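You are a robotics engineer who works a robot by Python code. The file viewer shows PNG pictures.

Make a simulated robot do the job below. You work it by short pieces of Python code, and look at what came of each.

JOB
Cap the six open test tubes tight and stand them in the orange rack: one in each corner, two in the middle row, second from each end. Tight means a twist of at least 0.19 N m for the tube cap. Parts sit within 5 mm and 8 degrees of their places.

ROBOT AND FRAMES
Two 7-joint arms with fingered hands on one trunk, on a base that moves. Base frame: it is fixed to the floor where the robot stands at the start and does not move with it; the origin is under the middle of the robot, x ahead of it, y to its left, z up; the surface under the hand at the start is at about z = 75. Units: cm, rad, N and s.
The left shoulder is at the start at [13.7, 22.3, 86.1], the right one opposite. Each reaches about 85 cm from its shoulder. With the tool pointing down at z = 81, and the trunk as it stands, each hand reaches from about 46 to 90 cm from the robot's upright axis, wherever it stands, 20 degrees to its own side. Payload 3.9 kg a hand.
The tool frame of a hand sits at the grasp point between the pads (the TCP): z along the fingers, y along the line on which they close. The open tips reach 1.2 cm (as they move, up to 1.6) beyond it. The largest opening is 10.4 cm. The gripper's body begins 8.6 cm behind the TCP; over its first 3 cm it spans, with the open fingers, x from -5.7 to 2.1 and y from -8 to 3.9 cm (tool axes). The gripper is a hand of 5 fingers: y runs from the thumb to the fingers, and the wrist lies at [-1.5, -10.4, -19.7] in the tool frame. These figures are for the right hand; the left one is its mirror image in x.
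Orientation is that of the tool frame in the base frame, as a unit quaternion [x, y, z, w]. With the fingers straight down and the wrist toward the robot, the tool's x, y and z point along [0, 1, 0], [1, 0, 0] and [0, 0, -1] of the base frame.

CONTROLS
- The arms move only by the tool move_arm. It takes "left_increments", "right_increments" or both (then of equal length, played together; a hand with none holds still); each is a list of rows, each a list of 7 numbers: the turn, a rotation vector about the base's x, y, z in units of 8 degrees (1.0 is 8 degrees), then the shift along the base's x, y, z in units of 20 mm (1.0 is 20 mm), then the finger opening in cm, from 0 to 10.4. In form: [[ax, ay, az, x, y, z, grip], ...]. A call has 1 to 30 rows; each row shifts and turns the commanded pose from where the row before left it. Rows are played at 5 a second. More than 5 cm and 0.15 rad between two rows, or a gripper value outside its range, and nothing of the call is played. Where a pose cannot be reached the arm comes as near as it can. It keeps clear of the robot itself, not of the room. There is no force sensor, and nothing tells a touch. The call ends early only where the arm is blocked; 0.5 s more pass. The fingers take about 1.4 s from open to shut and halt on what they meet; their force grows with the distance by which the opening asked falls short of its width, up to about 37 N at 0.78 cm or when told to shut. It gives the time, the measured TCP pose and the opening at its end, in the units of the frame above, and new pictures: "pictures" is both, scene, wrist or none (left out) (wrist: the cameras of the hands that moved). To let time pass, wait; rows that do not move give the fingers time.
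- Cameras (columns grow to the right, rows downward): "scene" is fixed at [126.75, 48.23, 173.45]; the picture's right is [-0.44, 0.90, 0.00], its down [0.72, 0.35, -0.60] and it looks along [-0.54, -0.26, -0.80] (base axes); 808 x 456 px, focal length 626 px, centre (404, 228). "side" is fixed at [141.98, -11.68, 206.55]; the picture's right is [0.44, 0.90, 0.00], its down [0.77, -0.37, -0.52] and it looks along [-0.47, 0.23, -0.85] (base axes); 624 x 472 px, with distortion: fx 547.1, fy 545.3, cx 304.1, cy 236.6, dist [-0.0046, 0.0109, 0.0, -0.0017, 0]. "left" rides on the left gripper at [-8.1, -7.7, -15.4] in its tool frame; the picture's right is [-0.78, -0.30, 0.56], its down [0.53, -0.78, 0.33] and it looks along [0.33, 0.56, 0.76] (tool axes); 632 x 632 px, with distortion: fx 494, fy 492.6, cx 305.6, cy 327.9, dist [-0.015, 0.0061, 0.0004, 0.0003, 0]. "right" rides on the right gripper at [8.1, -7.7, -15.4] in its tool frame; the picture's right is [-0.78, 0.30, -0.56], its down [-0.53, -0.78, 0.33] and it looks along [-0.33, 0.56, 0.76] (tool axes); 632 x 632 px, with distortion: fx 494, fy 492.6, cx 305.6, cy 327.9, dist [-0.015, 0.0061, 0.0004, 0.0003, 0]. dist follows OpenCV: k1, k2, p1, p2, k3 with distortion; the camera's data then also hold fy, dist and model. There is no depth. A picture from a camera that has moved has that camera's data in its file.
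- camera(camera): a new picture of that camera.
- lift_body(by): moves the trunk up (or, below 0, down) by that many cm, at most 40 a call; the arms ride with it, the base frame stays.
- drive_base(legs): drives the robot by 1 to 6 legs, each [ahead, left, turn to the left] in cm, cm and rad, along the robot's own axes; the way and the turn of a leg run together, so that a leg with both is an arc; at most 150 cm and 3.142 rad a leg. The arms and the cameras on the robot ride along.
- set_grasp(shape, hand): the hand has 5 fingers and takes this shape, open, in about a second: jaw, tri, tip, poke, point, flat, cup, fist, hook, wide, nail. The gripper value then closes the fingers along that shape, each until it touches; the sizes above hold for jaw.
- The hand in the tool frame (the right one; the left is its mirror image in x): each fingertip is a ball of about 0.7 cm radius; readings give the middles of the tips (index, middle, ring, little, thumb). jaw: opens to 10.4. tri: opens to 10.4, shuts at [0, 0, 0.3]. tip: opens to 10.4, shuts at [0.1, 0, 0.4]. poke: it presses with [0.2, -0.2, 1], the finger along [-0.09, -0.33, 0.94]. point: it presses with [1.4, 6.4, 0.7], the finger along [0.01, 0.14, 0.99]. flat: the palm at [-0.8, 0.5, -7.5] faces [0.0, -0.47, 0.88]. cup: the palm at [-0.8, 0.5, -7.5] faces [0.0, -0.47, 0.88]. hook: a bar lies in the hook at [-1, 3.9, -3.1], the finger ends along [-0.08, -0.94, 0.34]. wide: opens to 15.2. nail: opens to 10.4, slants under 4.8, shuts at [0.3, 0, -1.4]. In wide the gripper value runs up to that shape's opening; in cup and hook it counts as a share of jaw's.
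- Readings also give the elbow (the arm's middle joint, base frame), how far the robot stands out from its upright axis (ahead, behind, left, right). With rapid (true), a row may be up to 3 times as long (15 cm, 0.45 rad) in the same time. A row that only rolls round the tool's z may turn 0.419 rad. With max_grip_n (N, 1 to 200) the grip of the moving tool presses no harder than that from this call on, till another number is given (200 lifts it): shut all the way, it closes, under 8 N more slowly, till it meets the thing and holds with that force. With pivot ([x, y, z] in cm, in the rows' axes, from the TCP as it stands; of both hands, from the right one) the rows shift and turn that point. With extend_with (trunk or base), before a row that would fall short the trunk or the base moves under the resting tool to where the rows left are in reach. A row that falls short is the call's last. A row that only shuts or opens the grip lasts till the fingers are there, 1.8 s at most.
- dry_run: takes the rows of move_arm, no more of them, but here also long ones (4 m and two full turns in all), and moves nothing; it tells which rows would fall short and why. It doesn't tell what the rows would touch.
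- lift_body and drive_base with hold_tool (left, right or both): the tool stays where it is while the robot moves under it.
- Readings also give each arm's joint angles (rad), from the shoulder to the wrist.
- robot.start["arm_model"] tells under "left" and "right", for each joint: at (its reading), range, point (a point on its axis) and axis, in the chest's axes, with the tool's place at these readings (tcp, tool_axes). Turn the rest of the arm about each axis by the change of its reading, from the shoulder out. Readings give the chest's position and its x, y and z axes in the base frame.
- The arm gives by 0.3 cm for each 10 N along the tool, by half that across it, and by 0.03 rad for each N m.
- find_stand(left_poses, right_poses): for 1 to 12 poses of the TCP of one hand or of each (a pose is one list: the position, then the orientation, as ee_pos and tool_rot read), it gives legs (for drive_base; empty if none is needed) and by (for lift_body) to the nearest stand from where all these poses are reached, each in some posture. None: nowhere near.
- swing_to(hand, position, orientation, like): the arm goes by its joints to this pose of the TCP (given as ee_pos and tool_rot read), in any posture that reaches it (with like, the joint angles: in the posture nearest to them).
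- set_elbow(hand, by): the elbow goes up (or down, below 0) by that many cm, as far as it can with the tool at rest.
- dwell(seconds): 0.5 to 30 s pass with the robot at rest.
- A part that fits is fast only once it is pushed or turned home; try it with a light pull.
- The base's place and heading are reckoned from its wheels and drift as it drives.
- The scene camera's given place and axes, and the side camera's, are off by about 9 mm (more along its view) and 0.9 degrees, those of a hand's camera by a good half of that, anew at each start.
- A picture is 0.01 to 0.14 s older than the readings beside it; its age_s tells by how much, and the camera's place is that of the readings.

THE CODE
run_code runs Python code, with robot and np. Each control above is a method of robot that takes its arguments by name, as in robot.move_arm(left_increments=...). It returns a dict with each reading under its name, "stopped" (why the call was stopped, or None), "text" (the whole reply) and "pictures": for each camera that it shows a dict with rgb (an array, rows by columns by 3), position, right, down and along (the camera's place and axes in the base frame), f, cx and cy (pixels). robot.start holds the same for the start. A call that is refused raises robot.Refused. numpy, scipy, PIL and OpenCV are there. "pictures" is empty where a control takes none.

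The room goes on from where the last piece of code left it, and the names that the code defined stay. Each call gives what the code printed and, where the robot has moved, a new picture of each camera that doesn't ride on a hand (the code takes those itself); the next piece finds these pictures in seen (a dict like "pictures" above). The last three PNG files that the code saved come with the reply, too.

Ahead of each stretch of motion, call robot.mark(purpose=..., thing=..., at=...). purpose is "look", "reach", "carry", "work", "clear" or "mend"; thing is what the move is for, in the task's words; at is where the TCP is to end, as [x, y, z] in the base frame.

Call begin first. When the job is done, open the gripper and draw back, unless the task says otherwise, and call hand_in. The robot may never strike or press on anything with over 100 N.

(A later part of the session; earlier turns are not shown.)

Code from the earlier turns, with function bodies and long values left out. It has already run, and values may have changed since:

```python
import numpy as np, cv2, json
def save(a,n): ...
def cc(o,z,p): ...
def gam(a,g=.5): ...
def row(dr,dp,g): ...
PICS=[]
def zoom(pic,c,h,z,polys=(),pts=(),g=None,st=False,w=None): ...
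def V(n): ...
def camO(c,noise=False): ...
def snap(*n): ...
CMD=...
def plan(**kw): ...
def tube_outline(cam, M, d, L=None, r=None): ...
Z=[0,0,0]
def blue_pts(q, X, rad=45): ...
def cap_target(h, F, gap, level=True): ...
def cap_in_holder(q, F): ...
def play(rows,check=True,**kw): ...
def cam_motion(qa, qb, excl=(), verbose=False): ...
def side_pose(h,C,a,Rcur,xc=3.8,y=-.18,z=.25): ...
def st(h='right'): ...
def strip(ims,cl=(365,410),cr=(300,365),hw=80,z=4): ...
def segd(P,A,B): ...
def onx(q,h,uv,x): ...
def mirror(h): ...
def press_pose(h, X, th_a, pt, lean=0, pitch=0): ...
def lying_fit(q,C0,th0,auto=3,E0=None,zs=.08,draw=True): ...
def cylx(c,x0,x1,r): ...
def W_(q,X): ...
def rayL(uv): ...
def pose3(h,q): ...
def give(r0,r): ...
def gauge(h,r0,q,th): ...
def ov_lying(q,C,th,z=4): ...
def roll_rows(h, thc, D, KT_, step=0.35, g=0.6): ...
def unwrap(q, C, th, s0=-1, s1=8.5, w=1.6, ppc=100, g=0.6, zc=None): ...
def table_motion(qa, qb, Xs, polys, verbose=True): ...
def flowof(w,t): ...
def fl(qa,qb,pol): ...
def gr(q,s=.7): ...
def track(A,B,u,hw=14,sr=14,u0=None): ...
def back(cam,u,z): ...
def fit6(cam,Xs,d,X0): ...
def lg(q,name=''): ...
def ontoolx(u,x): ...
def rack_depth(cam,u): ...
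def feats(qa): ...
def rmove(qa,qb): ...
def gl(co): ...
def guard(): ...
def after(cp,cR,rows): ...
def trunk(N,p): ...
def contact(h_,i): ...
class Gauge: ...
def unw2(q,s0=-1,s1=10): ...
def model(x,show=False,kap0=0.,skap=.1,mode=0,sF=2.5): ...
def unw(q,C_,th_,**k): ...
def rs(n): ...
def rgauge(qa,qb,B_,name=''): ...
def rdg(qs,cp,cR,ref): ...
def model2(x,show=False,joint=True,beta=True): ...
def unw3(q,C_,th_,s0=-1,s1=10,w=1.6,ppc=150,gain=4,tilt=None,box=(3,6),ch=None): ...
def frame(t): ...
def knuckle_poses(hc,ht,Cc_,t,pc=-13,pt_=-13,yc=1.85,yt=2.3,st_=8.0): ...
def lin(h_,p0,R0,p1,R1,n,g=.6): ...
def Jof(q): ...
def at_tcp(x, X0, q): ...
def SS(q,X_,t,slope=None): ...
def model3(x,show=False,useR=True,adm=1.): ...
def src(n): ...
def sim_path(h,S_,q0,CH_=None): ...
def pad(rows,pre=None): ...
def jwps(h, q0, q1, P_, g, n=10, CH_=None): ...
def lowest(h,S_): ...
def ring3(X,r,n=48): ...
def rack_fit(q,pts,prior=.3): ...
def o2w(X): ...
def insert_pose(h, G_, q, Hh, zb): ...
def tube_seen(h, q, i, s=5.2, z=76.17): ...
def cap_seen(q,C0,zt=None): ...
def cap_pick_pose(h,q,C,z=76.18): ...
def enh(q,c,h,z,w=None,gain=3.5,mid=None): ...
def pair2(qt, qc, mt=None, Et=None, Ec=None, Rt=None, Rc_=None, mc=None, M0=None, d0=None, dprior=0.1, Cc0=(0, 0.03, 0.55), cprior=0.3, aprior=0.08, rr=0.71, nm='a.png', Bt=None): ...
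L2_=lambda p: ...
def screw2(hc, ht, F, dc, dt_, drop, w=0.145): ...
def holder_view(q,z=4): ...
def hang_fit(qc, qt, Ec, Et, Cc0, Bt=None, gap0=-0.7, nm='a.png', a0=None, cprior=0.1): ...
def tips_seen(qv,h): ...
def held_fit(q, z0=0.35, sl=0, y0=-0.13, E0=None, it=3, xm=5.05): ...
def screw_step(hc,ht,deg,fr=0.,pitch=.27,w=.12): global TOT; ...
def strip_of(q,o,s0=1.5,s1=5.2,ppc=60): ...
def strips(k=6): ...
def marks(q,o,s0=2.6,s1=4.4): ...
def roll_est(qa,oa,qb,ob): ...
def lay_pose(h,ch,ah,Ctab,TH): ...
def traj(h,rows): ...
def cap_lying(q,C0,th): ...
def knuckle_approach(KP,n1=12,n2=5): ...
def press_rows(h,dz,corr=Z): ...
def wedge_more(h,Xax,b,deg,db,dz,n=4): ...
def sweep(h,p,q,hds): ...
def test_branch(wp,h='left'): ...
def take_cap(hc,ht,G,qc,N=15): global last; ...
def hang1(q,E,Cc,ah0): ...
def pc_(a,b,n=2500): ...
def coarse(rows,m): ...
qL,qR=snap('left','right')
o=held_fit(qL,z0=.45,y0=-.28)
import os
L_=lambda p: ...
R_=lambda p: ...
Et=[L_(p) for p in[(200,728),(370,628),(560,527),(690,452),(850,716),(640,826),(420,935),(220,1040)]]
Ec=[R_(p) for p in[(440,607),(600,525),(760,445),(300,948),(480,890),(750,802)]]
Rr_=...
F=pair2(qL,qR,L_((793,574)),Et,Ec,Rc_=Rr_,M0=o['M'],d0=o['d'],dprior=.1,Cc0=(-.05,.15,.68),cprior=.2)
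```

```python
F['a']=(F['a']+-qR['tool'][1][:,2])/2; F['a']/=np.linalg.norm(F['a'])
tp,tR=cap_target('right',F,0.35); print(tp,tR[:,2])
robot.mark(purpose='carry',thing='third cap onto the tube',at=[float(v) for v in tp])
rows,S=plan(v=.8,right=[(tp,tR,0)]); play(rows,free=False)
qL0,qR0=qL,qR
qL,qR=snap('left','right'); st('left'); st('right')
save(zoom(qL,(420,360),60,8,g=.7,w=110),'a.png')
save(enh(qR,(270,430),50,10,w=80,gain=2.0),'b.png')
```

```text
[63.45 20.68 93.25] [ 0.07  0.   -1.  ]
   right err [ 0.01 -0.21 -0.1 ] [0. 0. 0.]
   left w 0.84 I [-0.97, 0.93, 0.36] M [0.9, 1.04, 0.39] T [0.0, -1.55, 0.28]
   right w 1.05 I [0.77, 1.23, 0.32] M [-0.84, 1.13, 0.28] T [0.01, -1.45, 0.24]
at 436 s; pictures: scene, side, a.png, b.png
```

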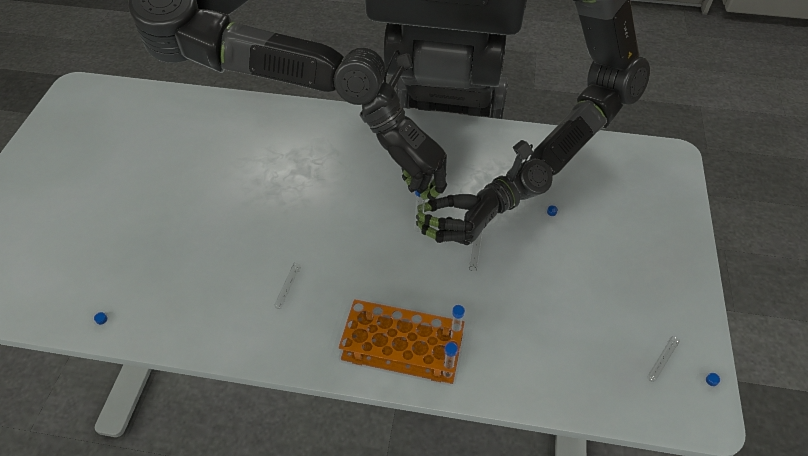

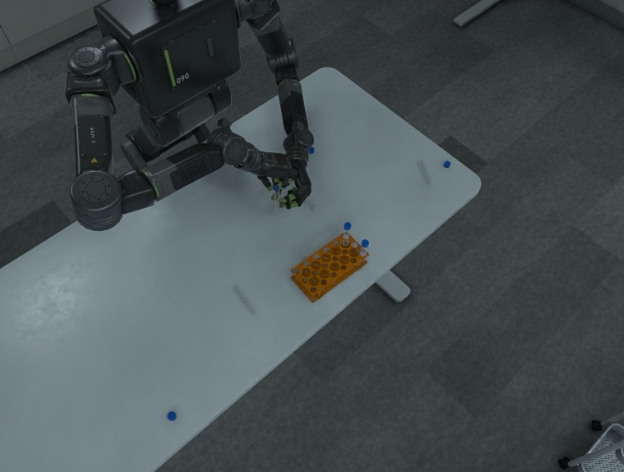

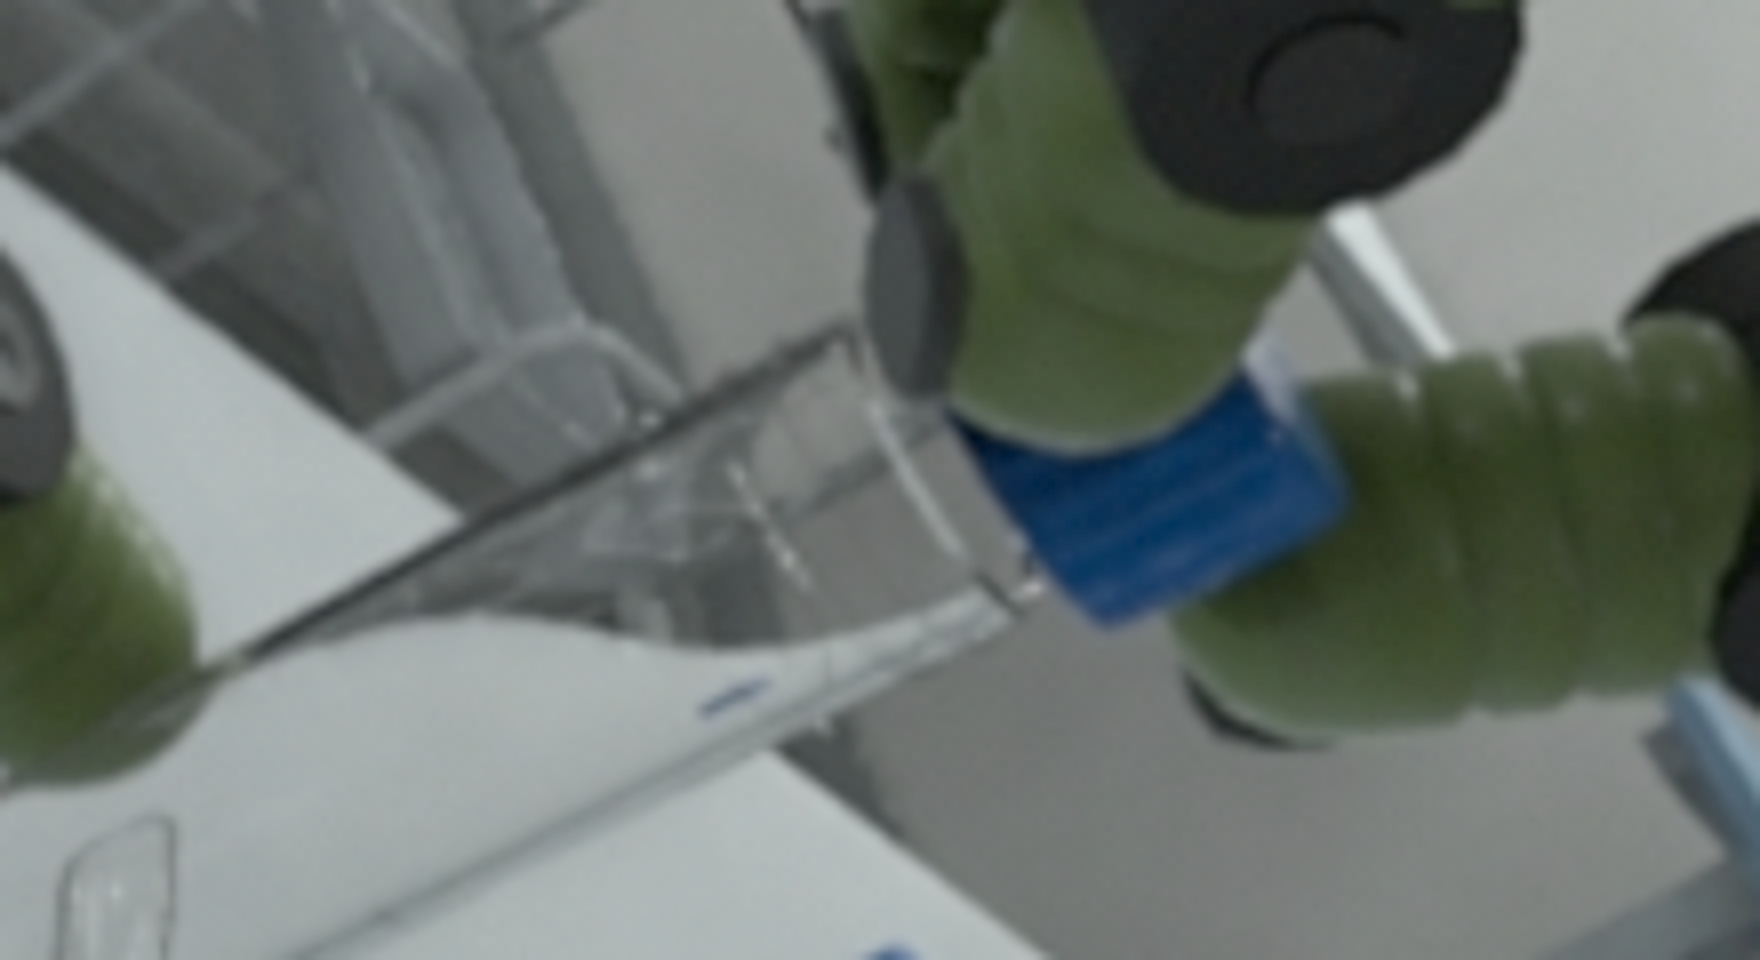

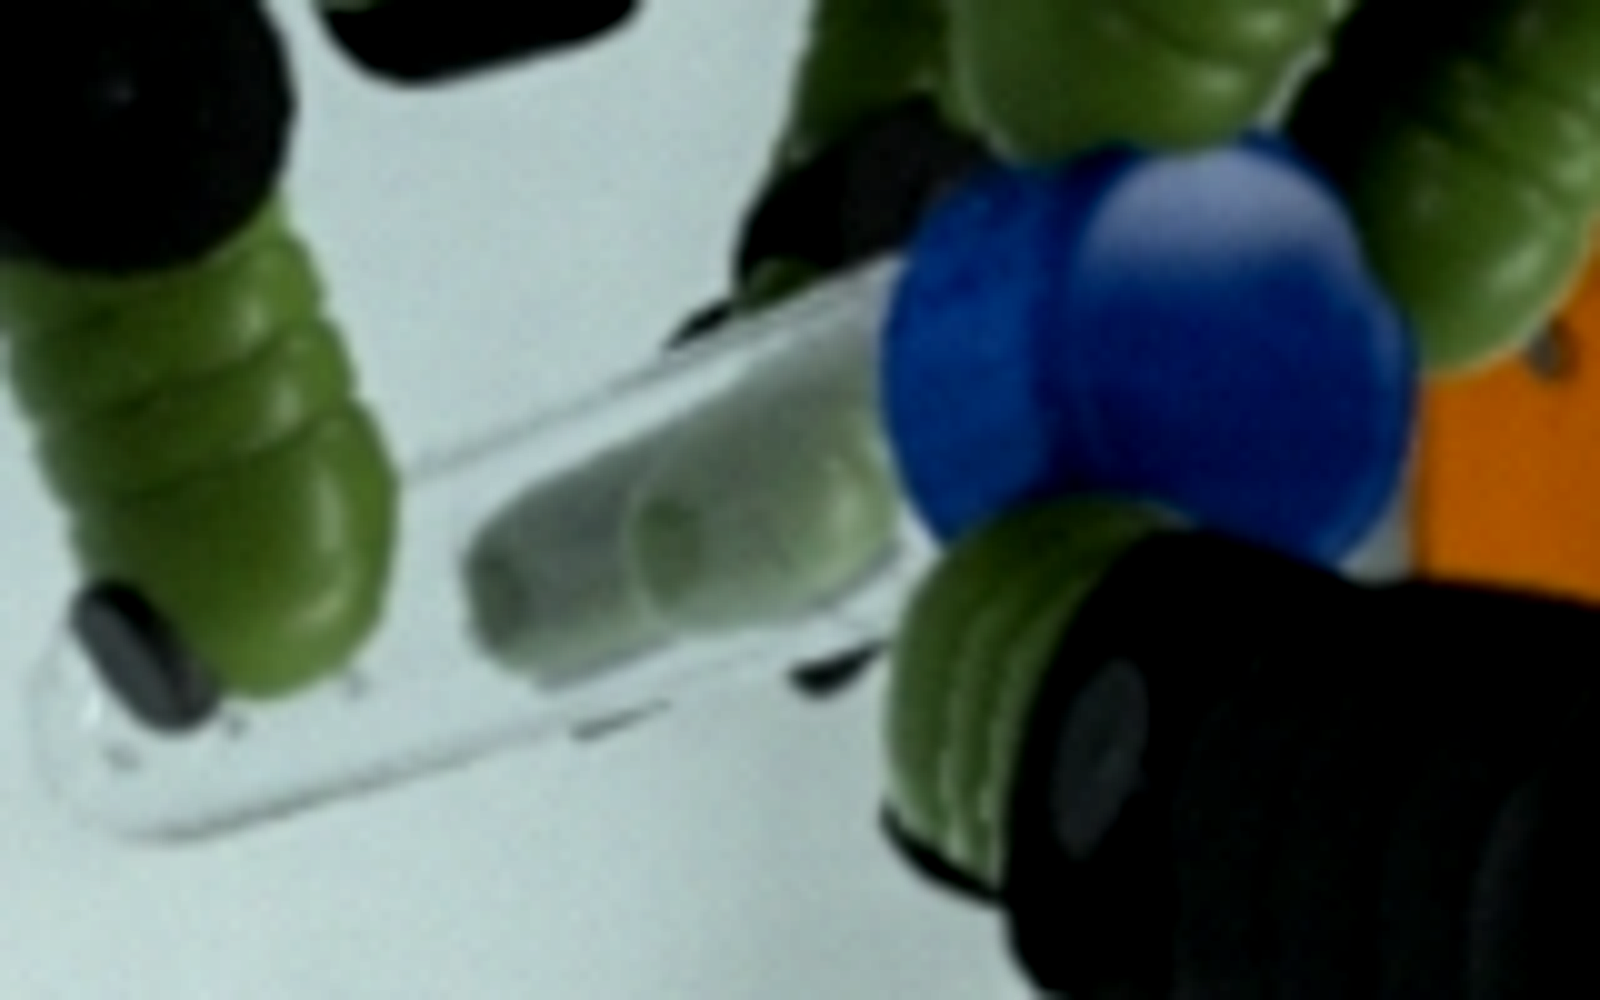

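```python
L2_=lambda p:cc((310,300),8,p); R2_=lambda p:cc((190,380),10,p)
Ec=[R2_(p) for p in[(410,462),(600,383),(780,305),(200,842),(420,778),(680,685)]]
Bt=list(blue_pts(qL,qR['tool'][0]+qR['tool'][1]@F['Cc'],55))+[L2_(p) for p in[(1170,605),(1240,570),(1310,535),(1345,490),(1310,400),(1270,335)]]
F1=pair2(qL,qR,L_((793,574)),Et,Ec,M0=F['M'],d0=F['d'],dprior=.015,Cc0=F['Cc'],cprior=.1,Bt=Bt,aprior=.03)
```

```text
mouth [63.63 20.58 91.72] d [-0.07 -0.    1.  ] | in hand [-5.08 -0.45  0.64] [-1.   -0.06 -0.02] 
cap [63.57 20.54 92.53] a [-0.05 -0.02  1.  ] [0.02 0.02] | in hand [-0.03  0.12  0.63] [-0.02 -0.01 -1.  ] 
offset [ 0.04 -0.1  -0.01  0.    0.   -0.   -0.12  0.08] rel sd [0.03 0.03 0.02] cost 13.5/99
rim gap 0.26 lateral [-0.01 -0.03 -0.  ] tilt deg 1.4
at 436 s; pictures: a.png
```

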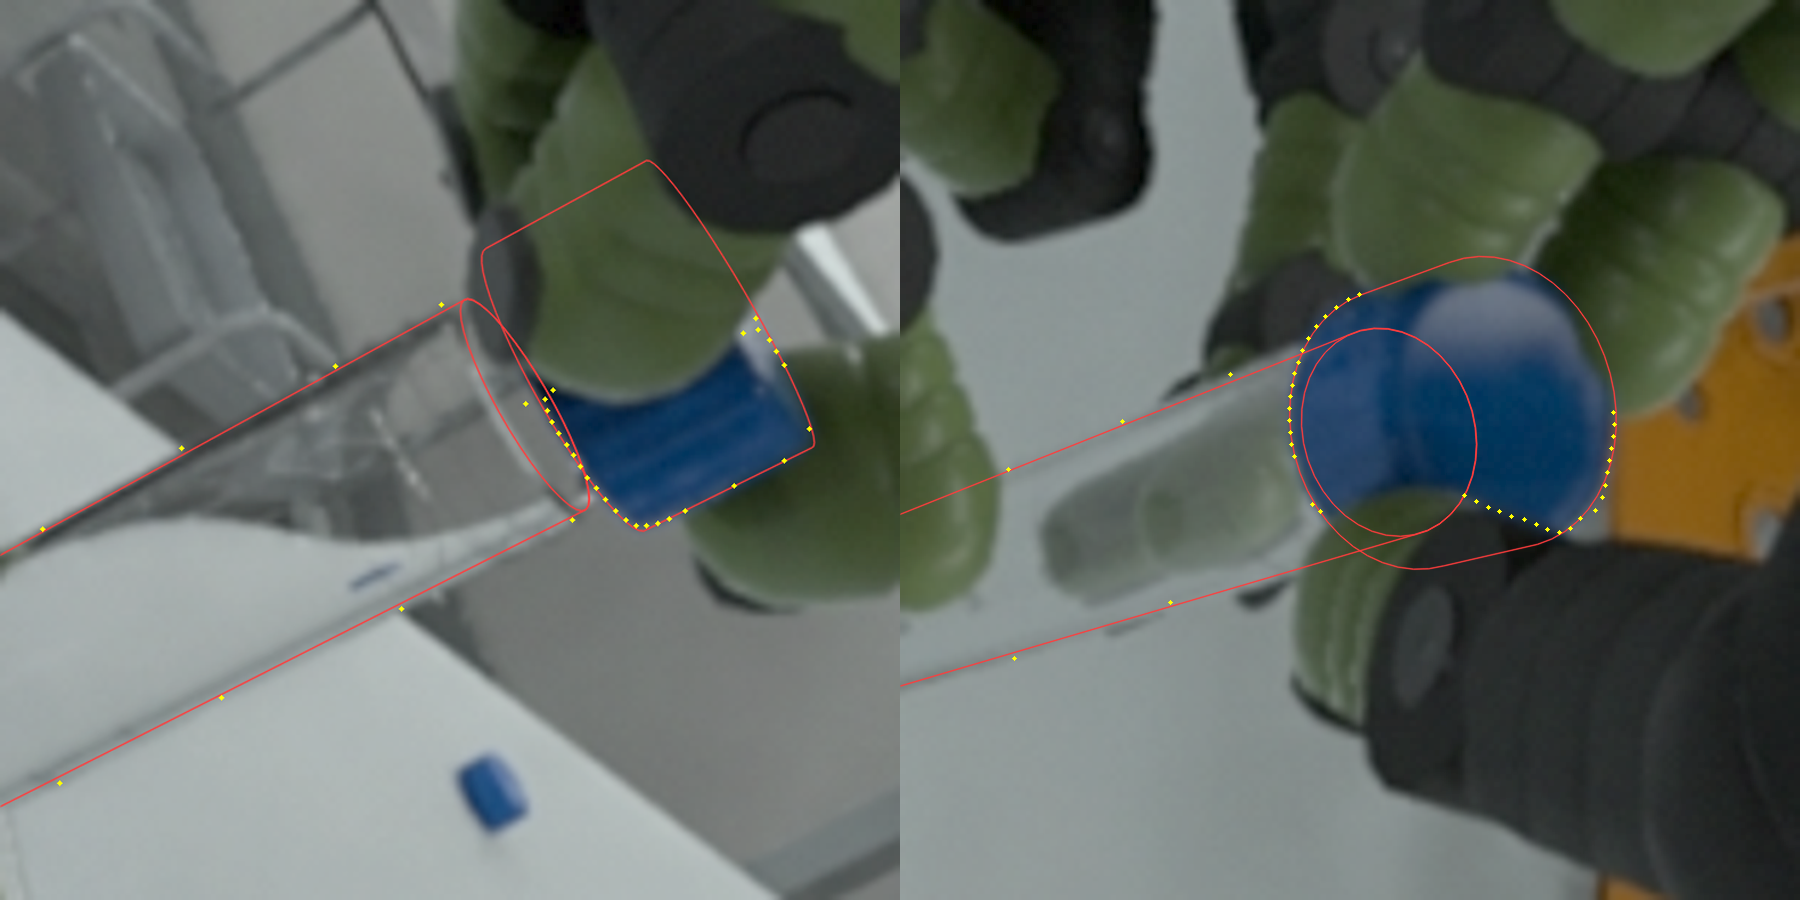

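```python
F=F1
t1,R1=cap_target('right',F,0.1,False); t2,R2=cap_target('right',F,-0.76,False); p,Rm=CMD['right']
play({'right':[row(Z,t1-p,0)]+[row(Z,(t2-t1)/3,0)]*3},free=False)
q0L=qL; qL,qR=snap('left','right'); st('left'); st('right')
print(cam_motion(q0L,qL),cap_in_holder(qL,F))
o0=held_fit(q0L,z0=.45,sl=.1,y0=-.28); o=held_fit(qL,z0=.45,sl=.1,y0=-.28); print(o0['z'],o0['sl'],o['z'],o['sl'])
save(np.hstack([zoom(qL,(390,375),75,6,tube_outline(camO(qL),qL['tool'][0]+qL['tool'][1]@F['Mt'],qL['tool'][1]@F['dt']),g=.7,w=90),enh(qR,(280,420),75,6,gain=2.2)]),'b.png')
```

```text
right err [0.02 0.09 0.14] [0. 0. 0.]
   left w 0.84 I [-0.97, 0.93, 0.36] M [0.9, 1.04, 0.39] T [0.17, -1.52, 0.27]
   right w 1.05 I [0.94, 1.25, 0.31] M [-0.84, 1.13, 0.28] T [0.01, -1.45, 0.24]
[ 1.49  2.4   1.26 -0.07  0.67 -1.5 ] [-0.86 -0.34]
0.31343038769365655 0.15703506427165778 0.3535876681177639 0.16740592238336846
at 437 s; pictures: scene, side, b.png
```

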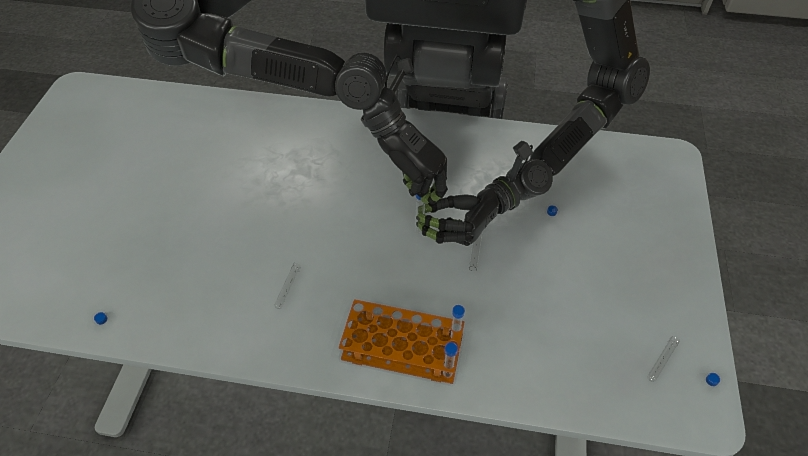

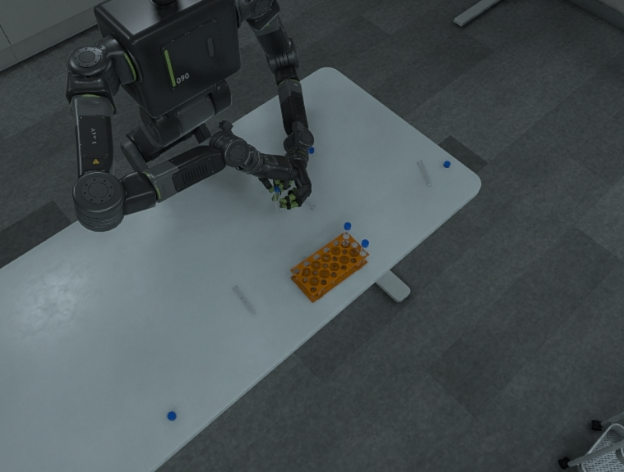

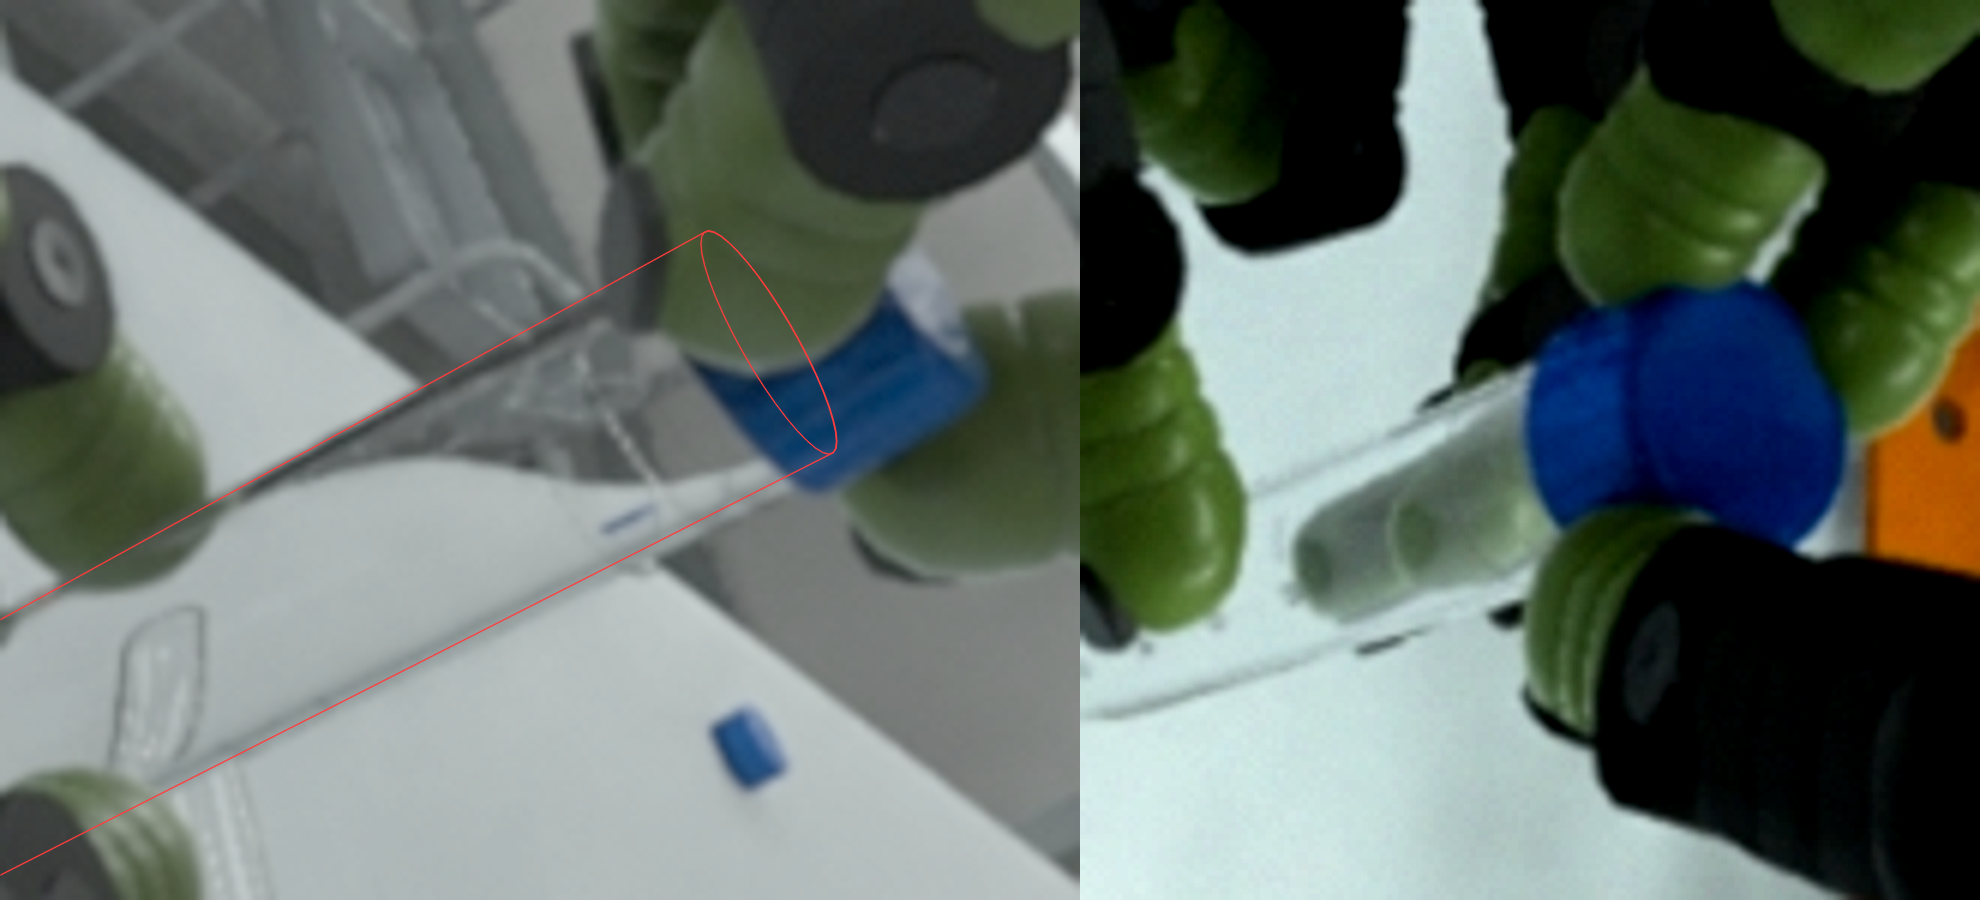

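```python
qRb=[p for p in PICS if p['name']=='right'][-2] if isinstance(PICS,list) else None
print(type(PICS),len(PICS)); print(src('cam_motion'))
print(qRb['state']['time'],qRb['tool'][0],qR['tool'][0],q0L['tool'][0],qL['tool'][0])
save(np.vstack([enh(q,(400,365),48,10,w=95,gain=2.2) for q in(q0L,qL)]),'a.png')
save(np.vstack([enh(q,(262,432),48,10,w=95,gain=3.0) for q in(qRb,qR)]),'b.png')
```

```text
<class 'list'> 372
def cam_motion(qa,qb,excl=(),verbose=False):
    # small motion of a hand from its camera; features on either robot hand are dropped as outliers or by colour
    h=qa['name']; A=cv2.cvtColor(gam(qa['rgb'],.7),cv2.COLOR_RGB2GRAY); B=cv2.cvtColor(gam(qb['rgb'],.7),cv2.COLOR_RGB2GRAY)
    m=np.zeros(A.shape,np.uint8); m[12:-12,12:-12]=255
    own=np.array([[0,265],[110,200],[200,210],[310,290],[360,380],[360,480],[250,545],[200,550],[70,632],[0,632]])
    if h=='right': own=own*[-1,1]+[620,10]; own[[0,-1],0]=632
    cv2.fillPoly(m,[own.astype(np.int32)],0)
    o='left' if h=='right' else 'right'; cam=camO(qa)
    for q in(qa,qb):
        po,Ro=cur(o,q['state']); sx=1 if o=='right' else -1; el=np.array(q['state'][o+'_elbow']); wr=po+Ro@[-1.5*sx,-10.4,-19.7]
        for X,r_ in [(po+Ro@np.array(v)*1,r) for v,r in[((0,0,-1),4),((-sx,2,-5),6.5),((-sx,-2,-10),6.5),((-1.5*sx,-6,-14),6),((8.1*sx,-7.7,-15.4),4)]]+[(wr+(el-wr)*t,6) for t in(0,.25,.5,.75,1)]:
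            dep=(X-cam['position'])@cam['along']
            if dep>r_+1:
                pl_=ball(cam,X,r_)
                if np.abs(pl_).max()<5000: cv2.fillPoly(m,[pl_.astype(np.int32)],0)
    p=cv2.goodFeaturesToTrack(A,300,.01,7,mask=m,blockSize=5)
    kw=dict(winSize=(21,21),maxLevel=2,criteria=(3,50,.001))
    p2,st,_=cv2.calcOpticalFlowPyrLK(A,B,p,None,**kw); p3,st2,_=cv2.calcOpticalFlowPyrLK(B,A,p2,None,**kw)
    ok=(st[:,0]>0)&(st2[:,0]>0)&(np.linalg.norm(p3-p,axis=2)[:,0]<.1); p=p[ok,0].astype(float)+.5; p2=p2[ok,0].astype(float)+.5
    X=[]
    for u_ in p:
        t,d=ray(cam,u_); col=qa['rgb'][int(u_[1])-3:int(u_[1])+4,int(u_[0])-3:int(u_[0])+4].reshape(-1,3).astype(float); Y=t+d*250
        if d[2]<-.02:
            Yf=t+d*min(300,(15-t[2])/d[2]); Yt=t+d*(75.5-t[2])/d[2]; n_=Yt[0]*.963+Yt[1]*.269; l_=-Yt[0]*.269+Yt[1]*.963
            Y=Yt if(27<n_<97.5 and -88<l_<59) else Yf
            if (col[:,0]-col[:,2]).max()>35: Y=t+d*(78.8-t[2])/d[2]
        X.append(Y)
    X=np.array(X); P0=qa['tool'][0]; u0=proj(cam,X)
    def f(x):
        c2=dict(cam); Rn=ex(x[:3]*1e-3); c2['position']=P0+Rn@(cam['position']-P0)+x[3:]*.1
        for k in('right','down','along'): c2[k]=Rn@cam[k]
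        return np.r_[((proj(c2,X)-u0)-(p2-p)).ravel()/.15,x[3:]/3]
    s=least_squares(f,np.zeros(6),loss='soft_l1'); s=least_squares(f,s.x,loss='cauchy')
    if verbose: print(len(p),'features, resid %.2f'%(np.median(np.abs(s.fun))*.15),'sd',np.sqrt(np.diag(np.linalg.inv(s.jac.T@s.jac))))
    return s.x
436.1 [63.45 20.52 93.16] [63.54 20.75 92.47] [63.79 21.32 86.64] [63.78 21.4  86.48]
at 437 s; pictures: a.png, b.png
```

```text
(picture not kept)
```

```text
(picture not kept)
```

```python
robot.mark(purpose='mend',thing='third cap: caught on the rim, lift and centre it',at=[float(v) for v in CMD['right'][0]+[0,-.05,.9]])
play({'right':[row(Z,F['d']*.45,0),row(Z,F['d']*.45+[0,-.05,0],0)]},free=False)
qL,qR=snap('left','right'); st('left'); st('right'); print(qR['tool'][0],CMD['right'][0])
save(zoom(qL,(420,360),60,8,g=.7,w=110),'a.png')
save(enh(qR,(270,430),50,10,w=80,gain=2.0),'b.png')
```

```text
right err [-0.07 -0.08 -0.22] [0. 0. 0.]
   left w 0.84 I [-0.97, 0.93, 0.36] M [0.9, 1.04, 0.39] T [0.01, -1.5, 0.33]
   right w 1.05 I [0.94, 1.25, 0.31] M [-0.86, 1.2, 0.45] T [0.01, -1.45, 0.24]
[63.44 20.66 92.91] [63.46 20.67 93.12]
at 438 s; pictures: scene, side, a.png, b.png
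```

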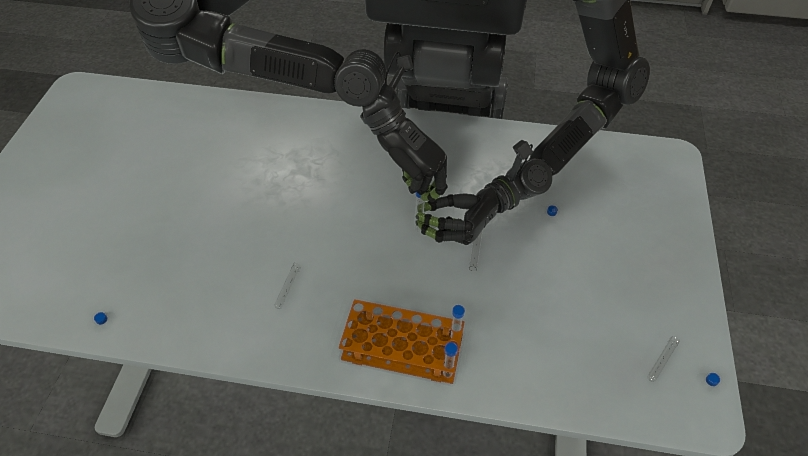

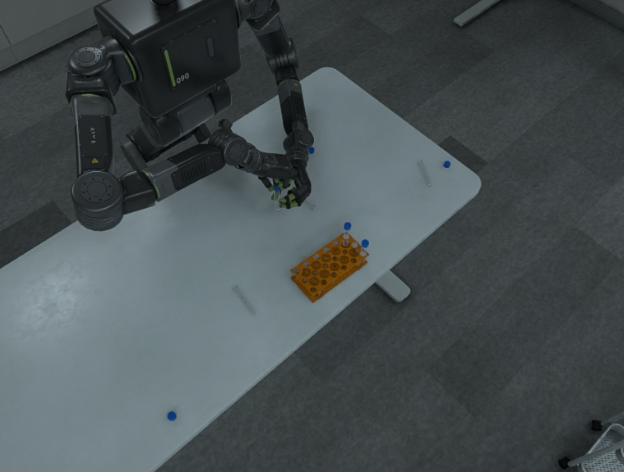

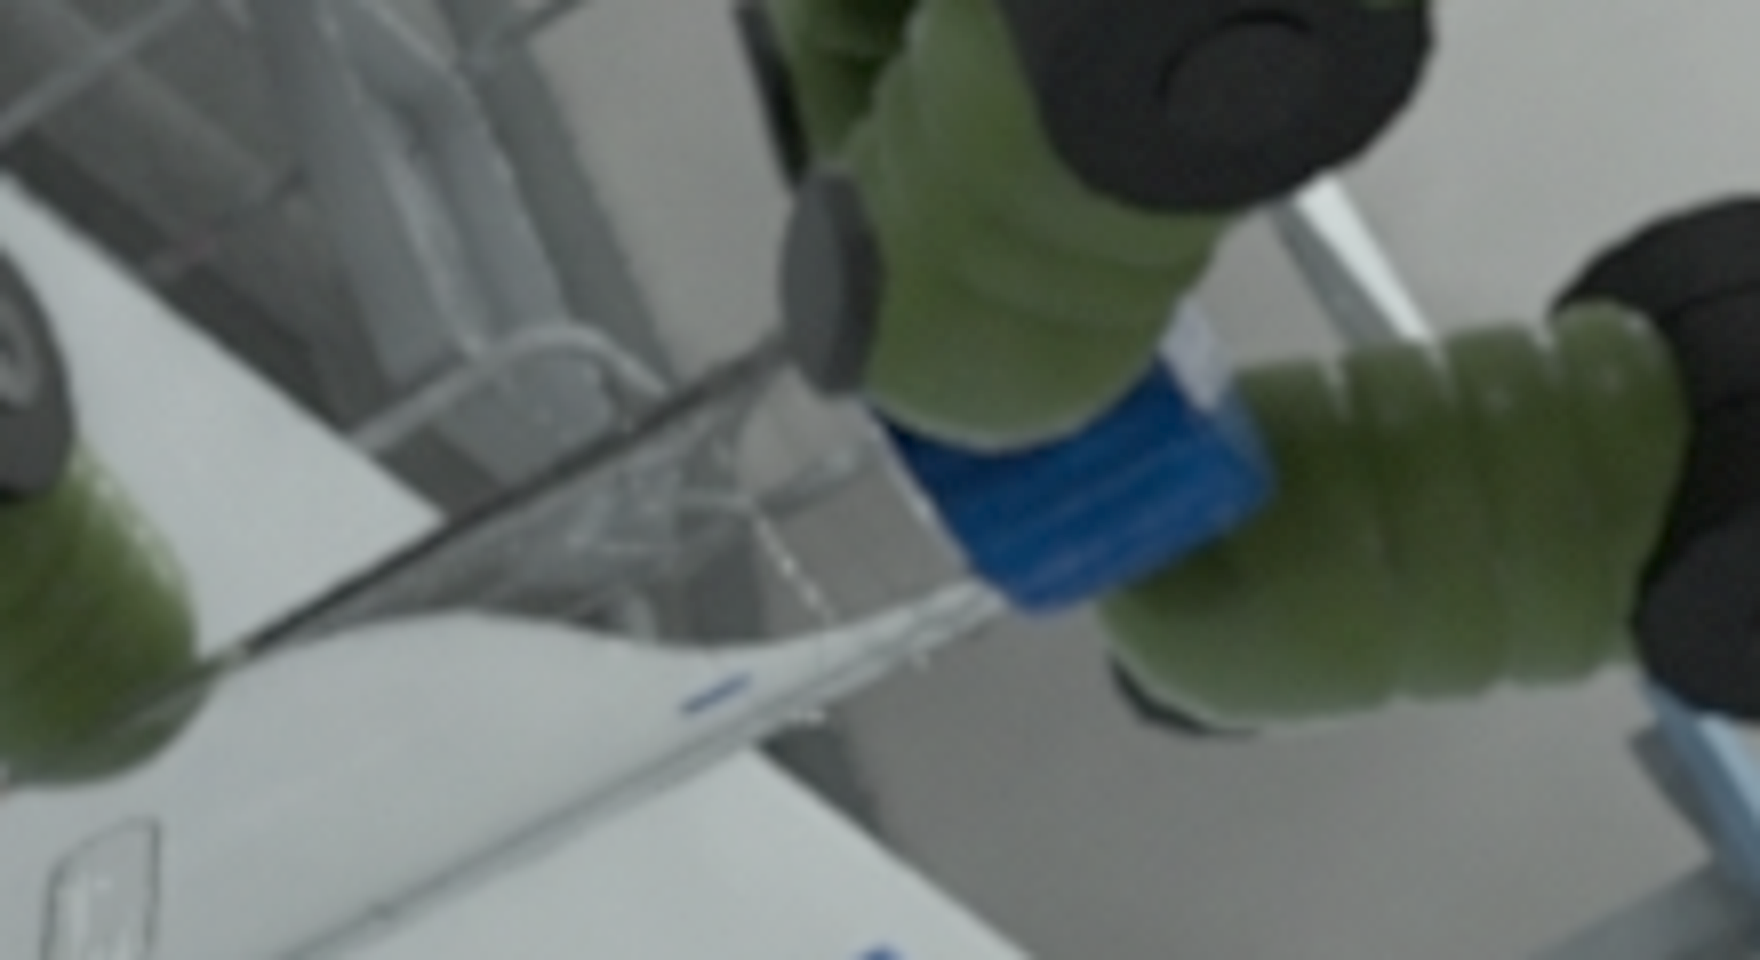

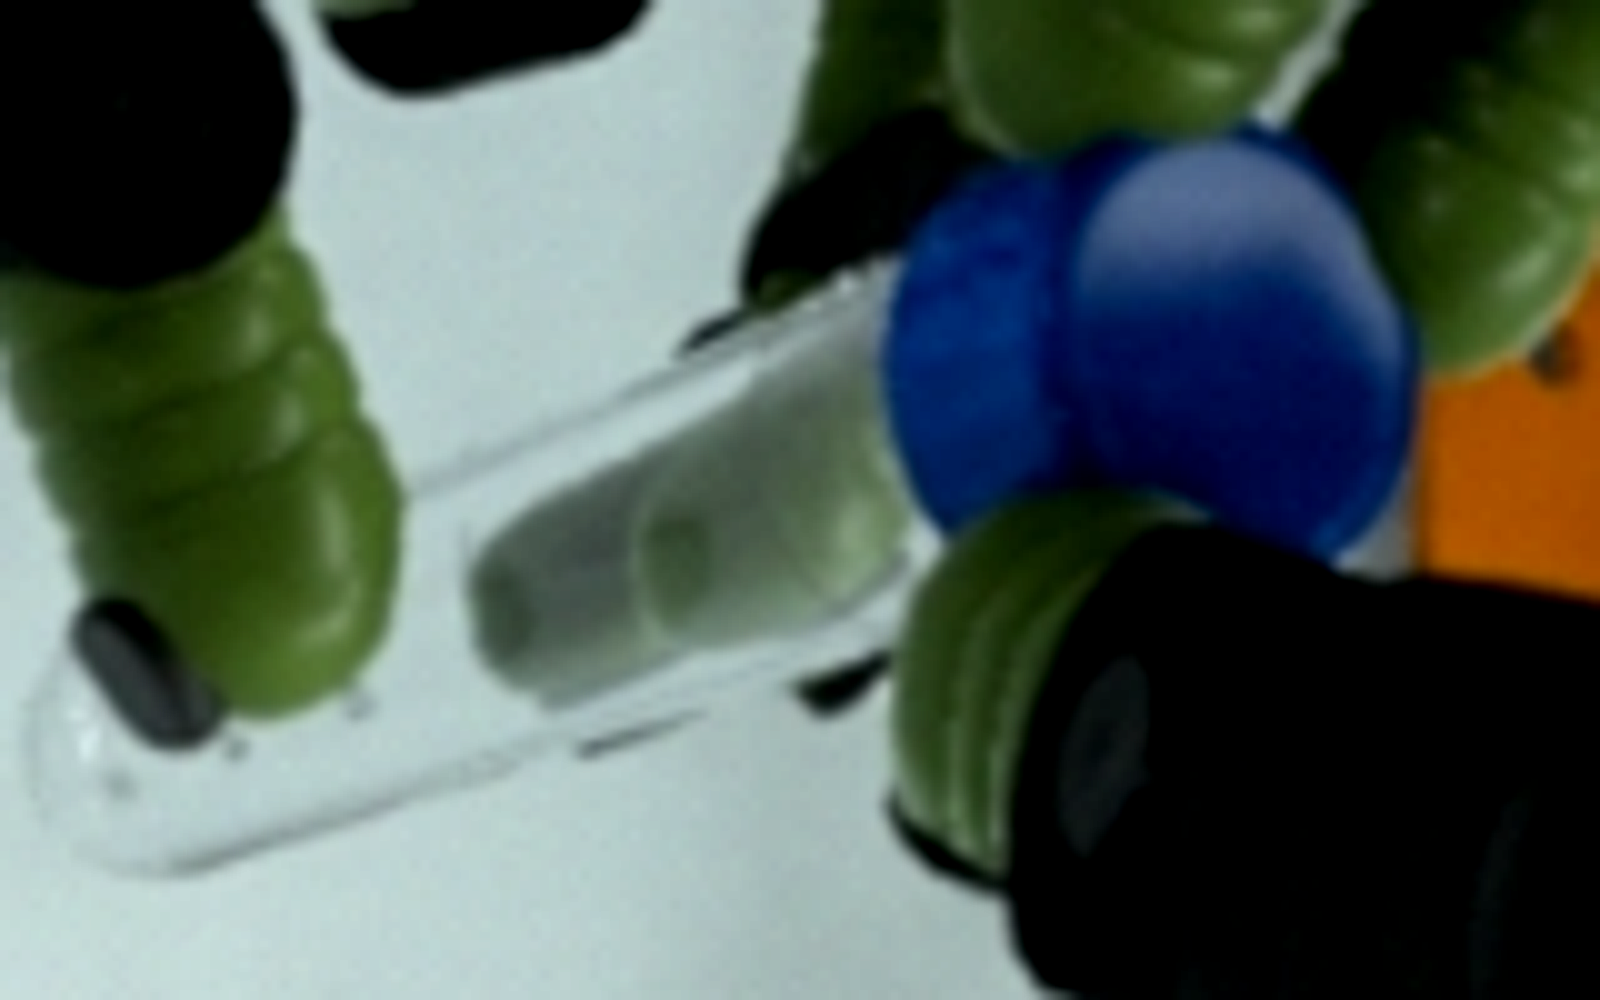

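```python
Ec=[R2_(p) for p in[(410,478),(600,395),(780,312),(200,872),(420,803),(680,700)]]
Et=[L2_(p) for p in[(260,628),(450,520),(640,418),(770,345),(995,618),(760,738),(520,848),(300,955)]]
Bt=list(blue_pts(qL,qR['tool'][0]+qR['tool'][1]@F['Cc'],55))+[L2_(p) for p in[(1095,597),(1170,556),(1240,518),(1272,478),(1238,385),(1198,310)]]
F2=pair2(qL,qR,L_((793,574)),Et,Ec,M0=F['M'],d0=F['d'],dprior=.015,Cc0=F['Cc'],cprior=.1,Bt=Bt,aprior=.04)
```

```text
mouth [63.66 20.61 91.8 ] d [-0.09  0.    1.  ] | in hand [-5.09 -0.46  0.6 ] [-1.   -0.09 -0.03] 
cap [63.74 20.7  92.35] a [-0.05 -0.    1.  ] [0.02 0.02] | in hand [-0.03  0.14  0.62] [-0.02  0.   -1.  ] 
offset [ 0.21 -0.1   0.06  0.   -0.    0.   -0.05  0.07] rel sd [0.03 0.03 0.02] cost 23.9/97
rim gap 0.00 lateral [0.11 0.09 0.01] tilt deg 2.4
at 438 s; pictures: a.png
```

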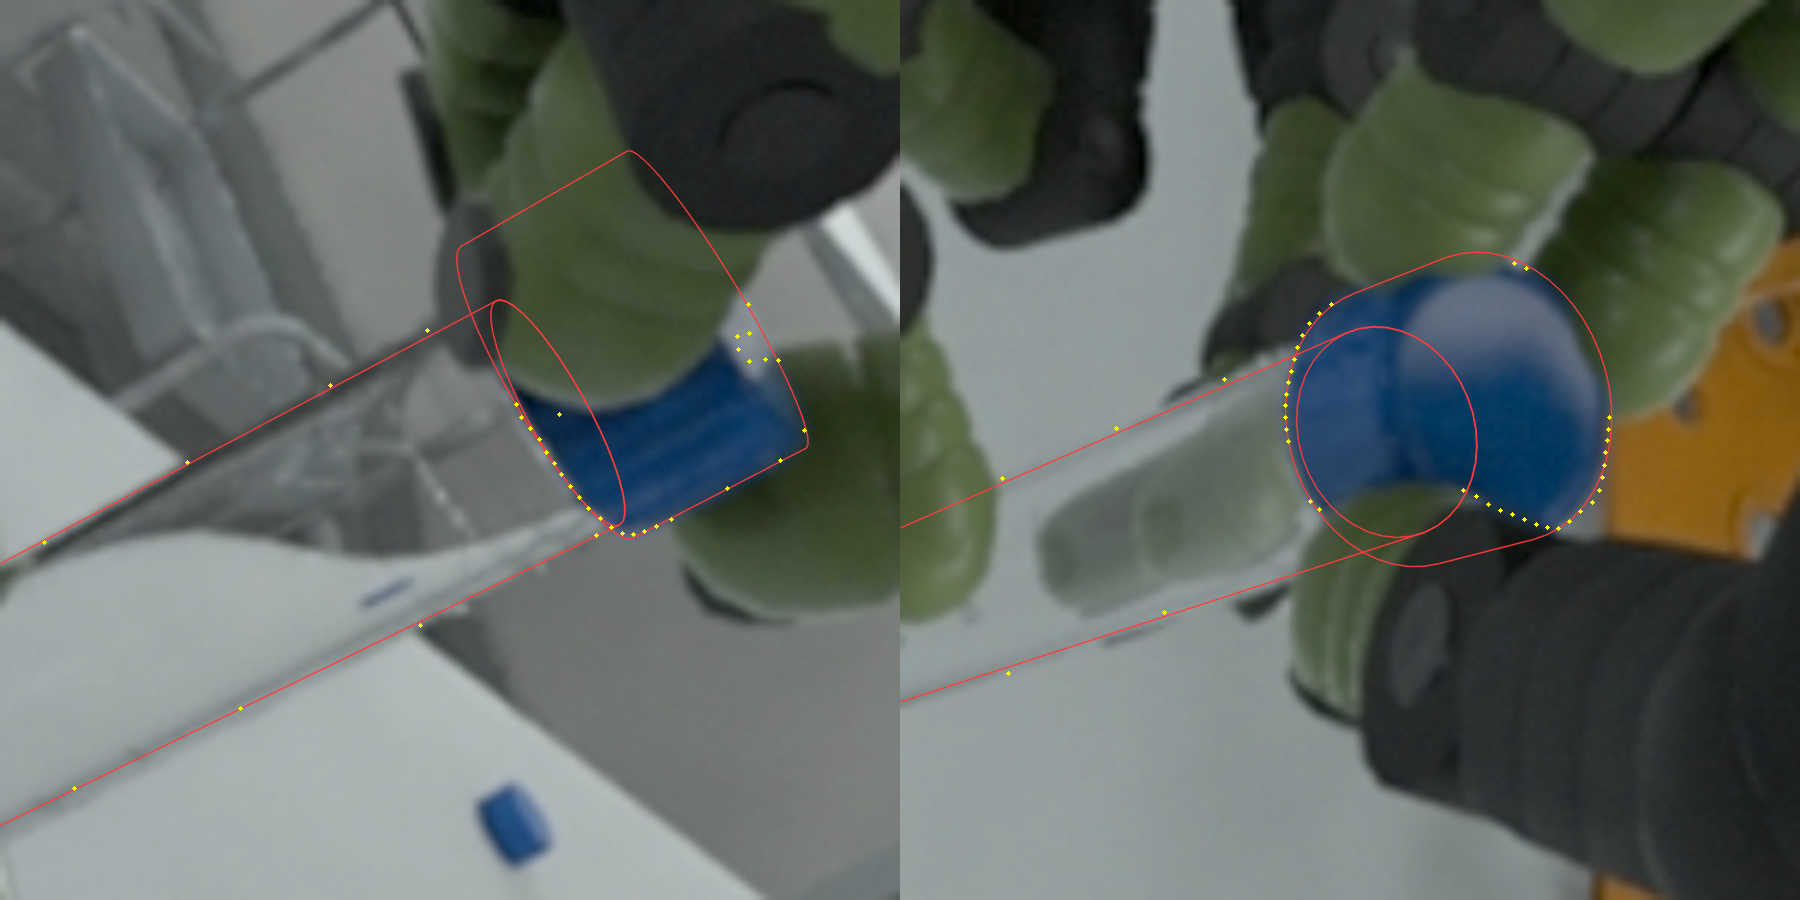

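```python
play({'right':[row(Z,np.array([-.13,-.13,.14]),0)]},free=False)
qL,qR=snap('left','right'); print(qR['tool'][0],CMD['right'][0])
save(zoom(qL,(420,360),60,8,g=.7,w=110),'a.png')
save(enh(qR,(270,430),50,10,w=80,gain=2.0),'b.png')
```

```text
right err [ 0.02 -0.11 -0.15] [0. 0. 0.]
[63.34 20.56 93.08] [63.33 20.54 93.26]
at 439 s; pictures: scene, side, a.png, b.png
```

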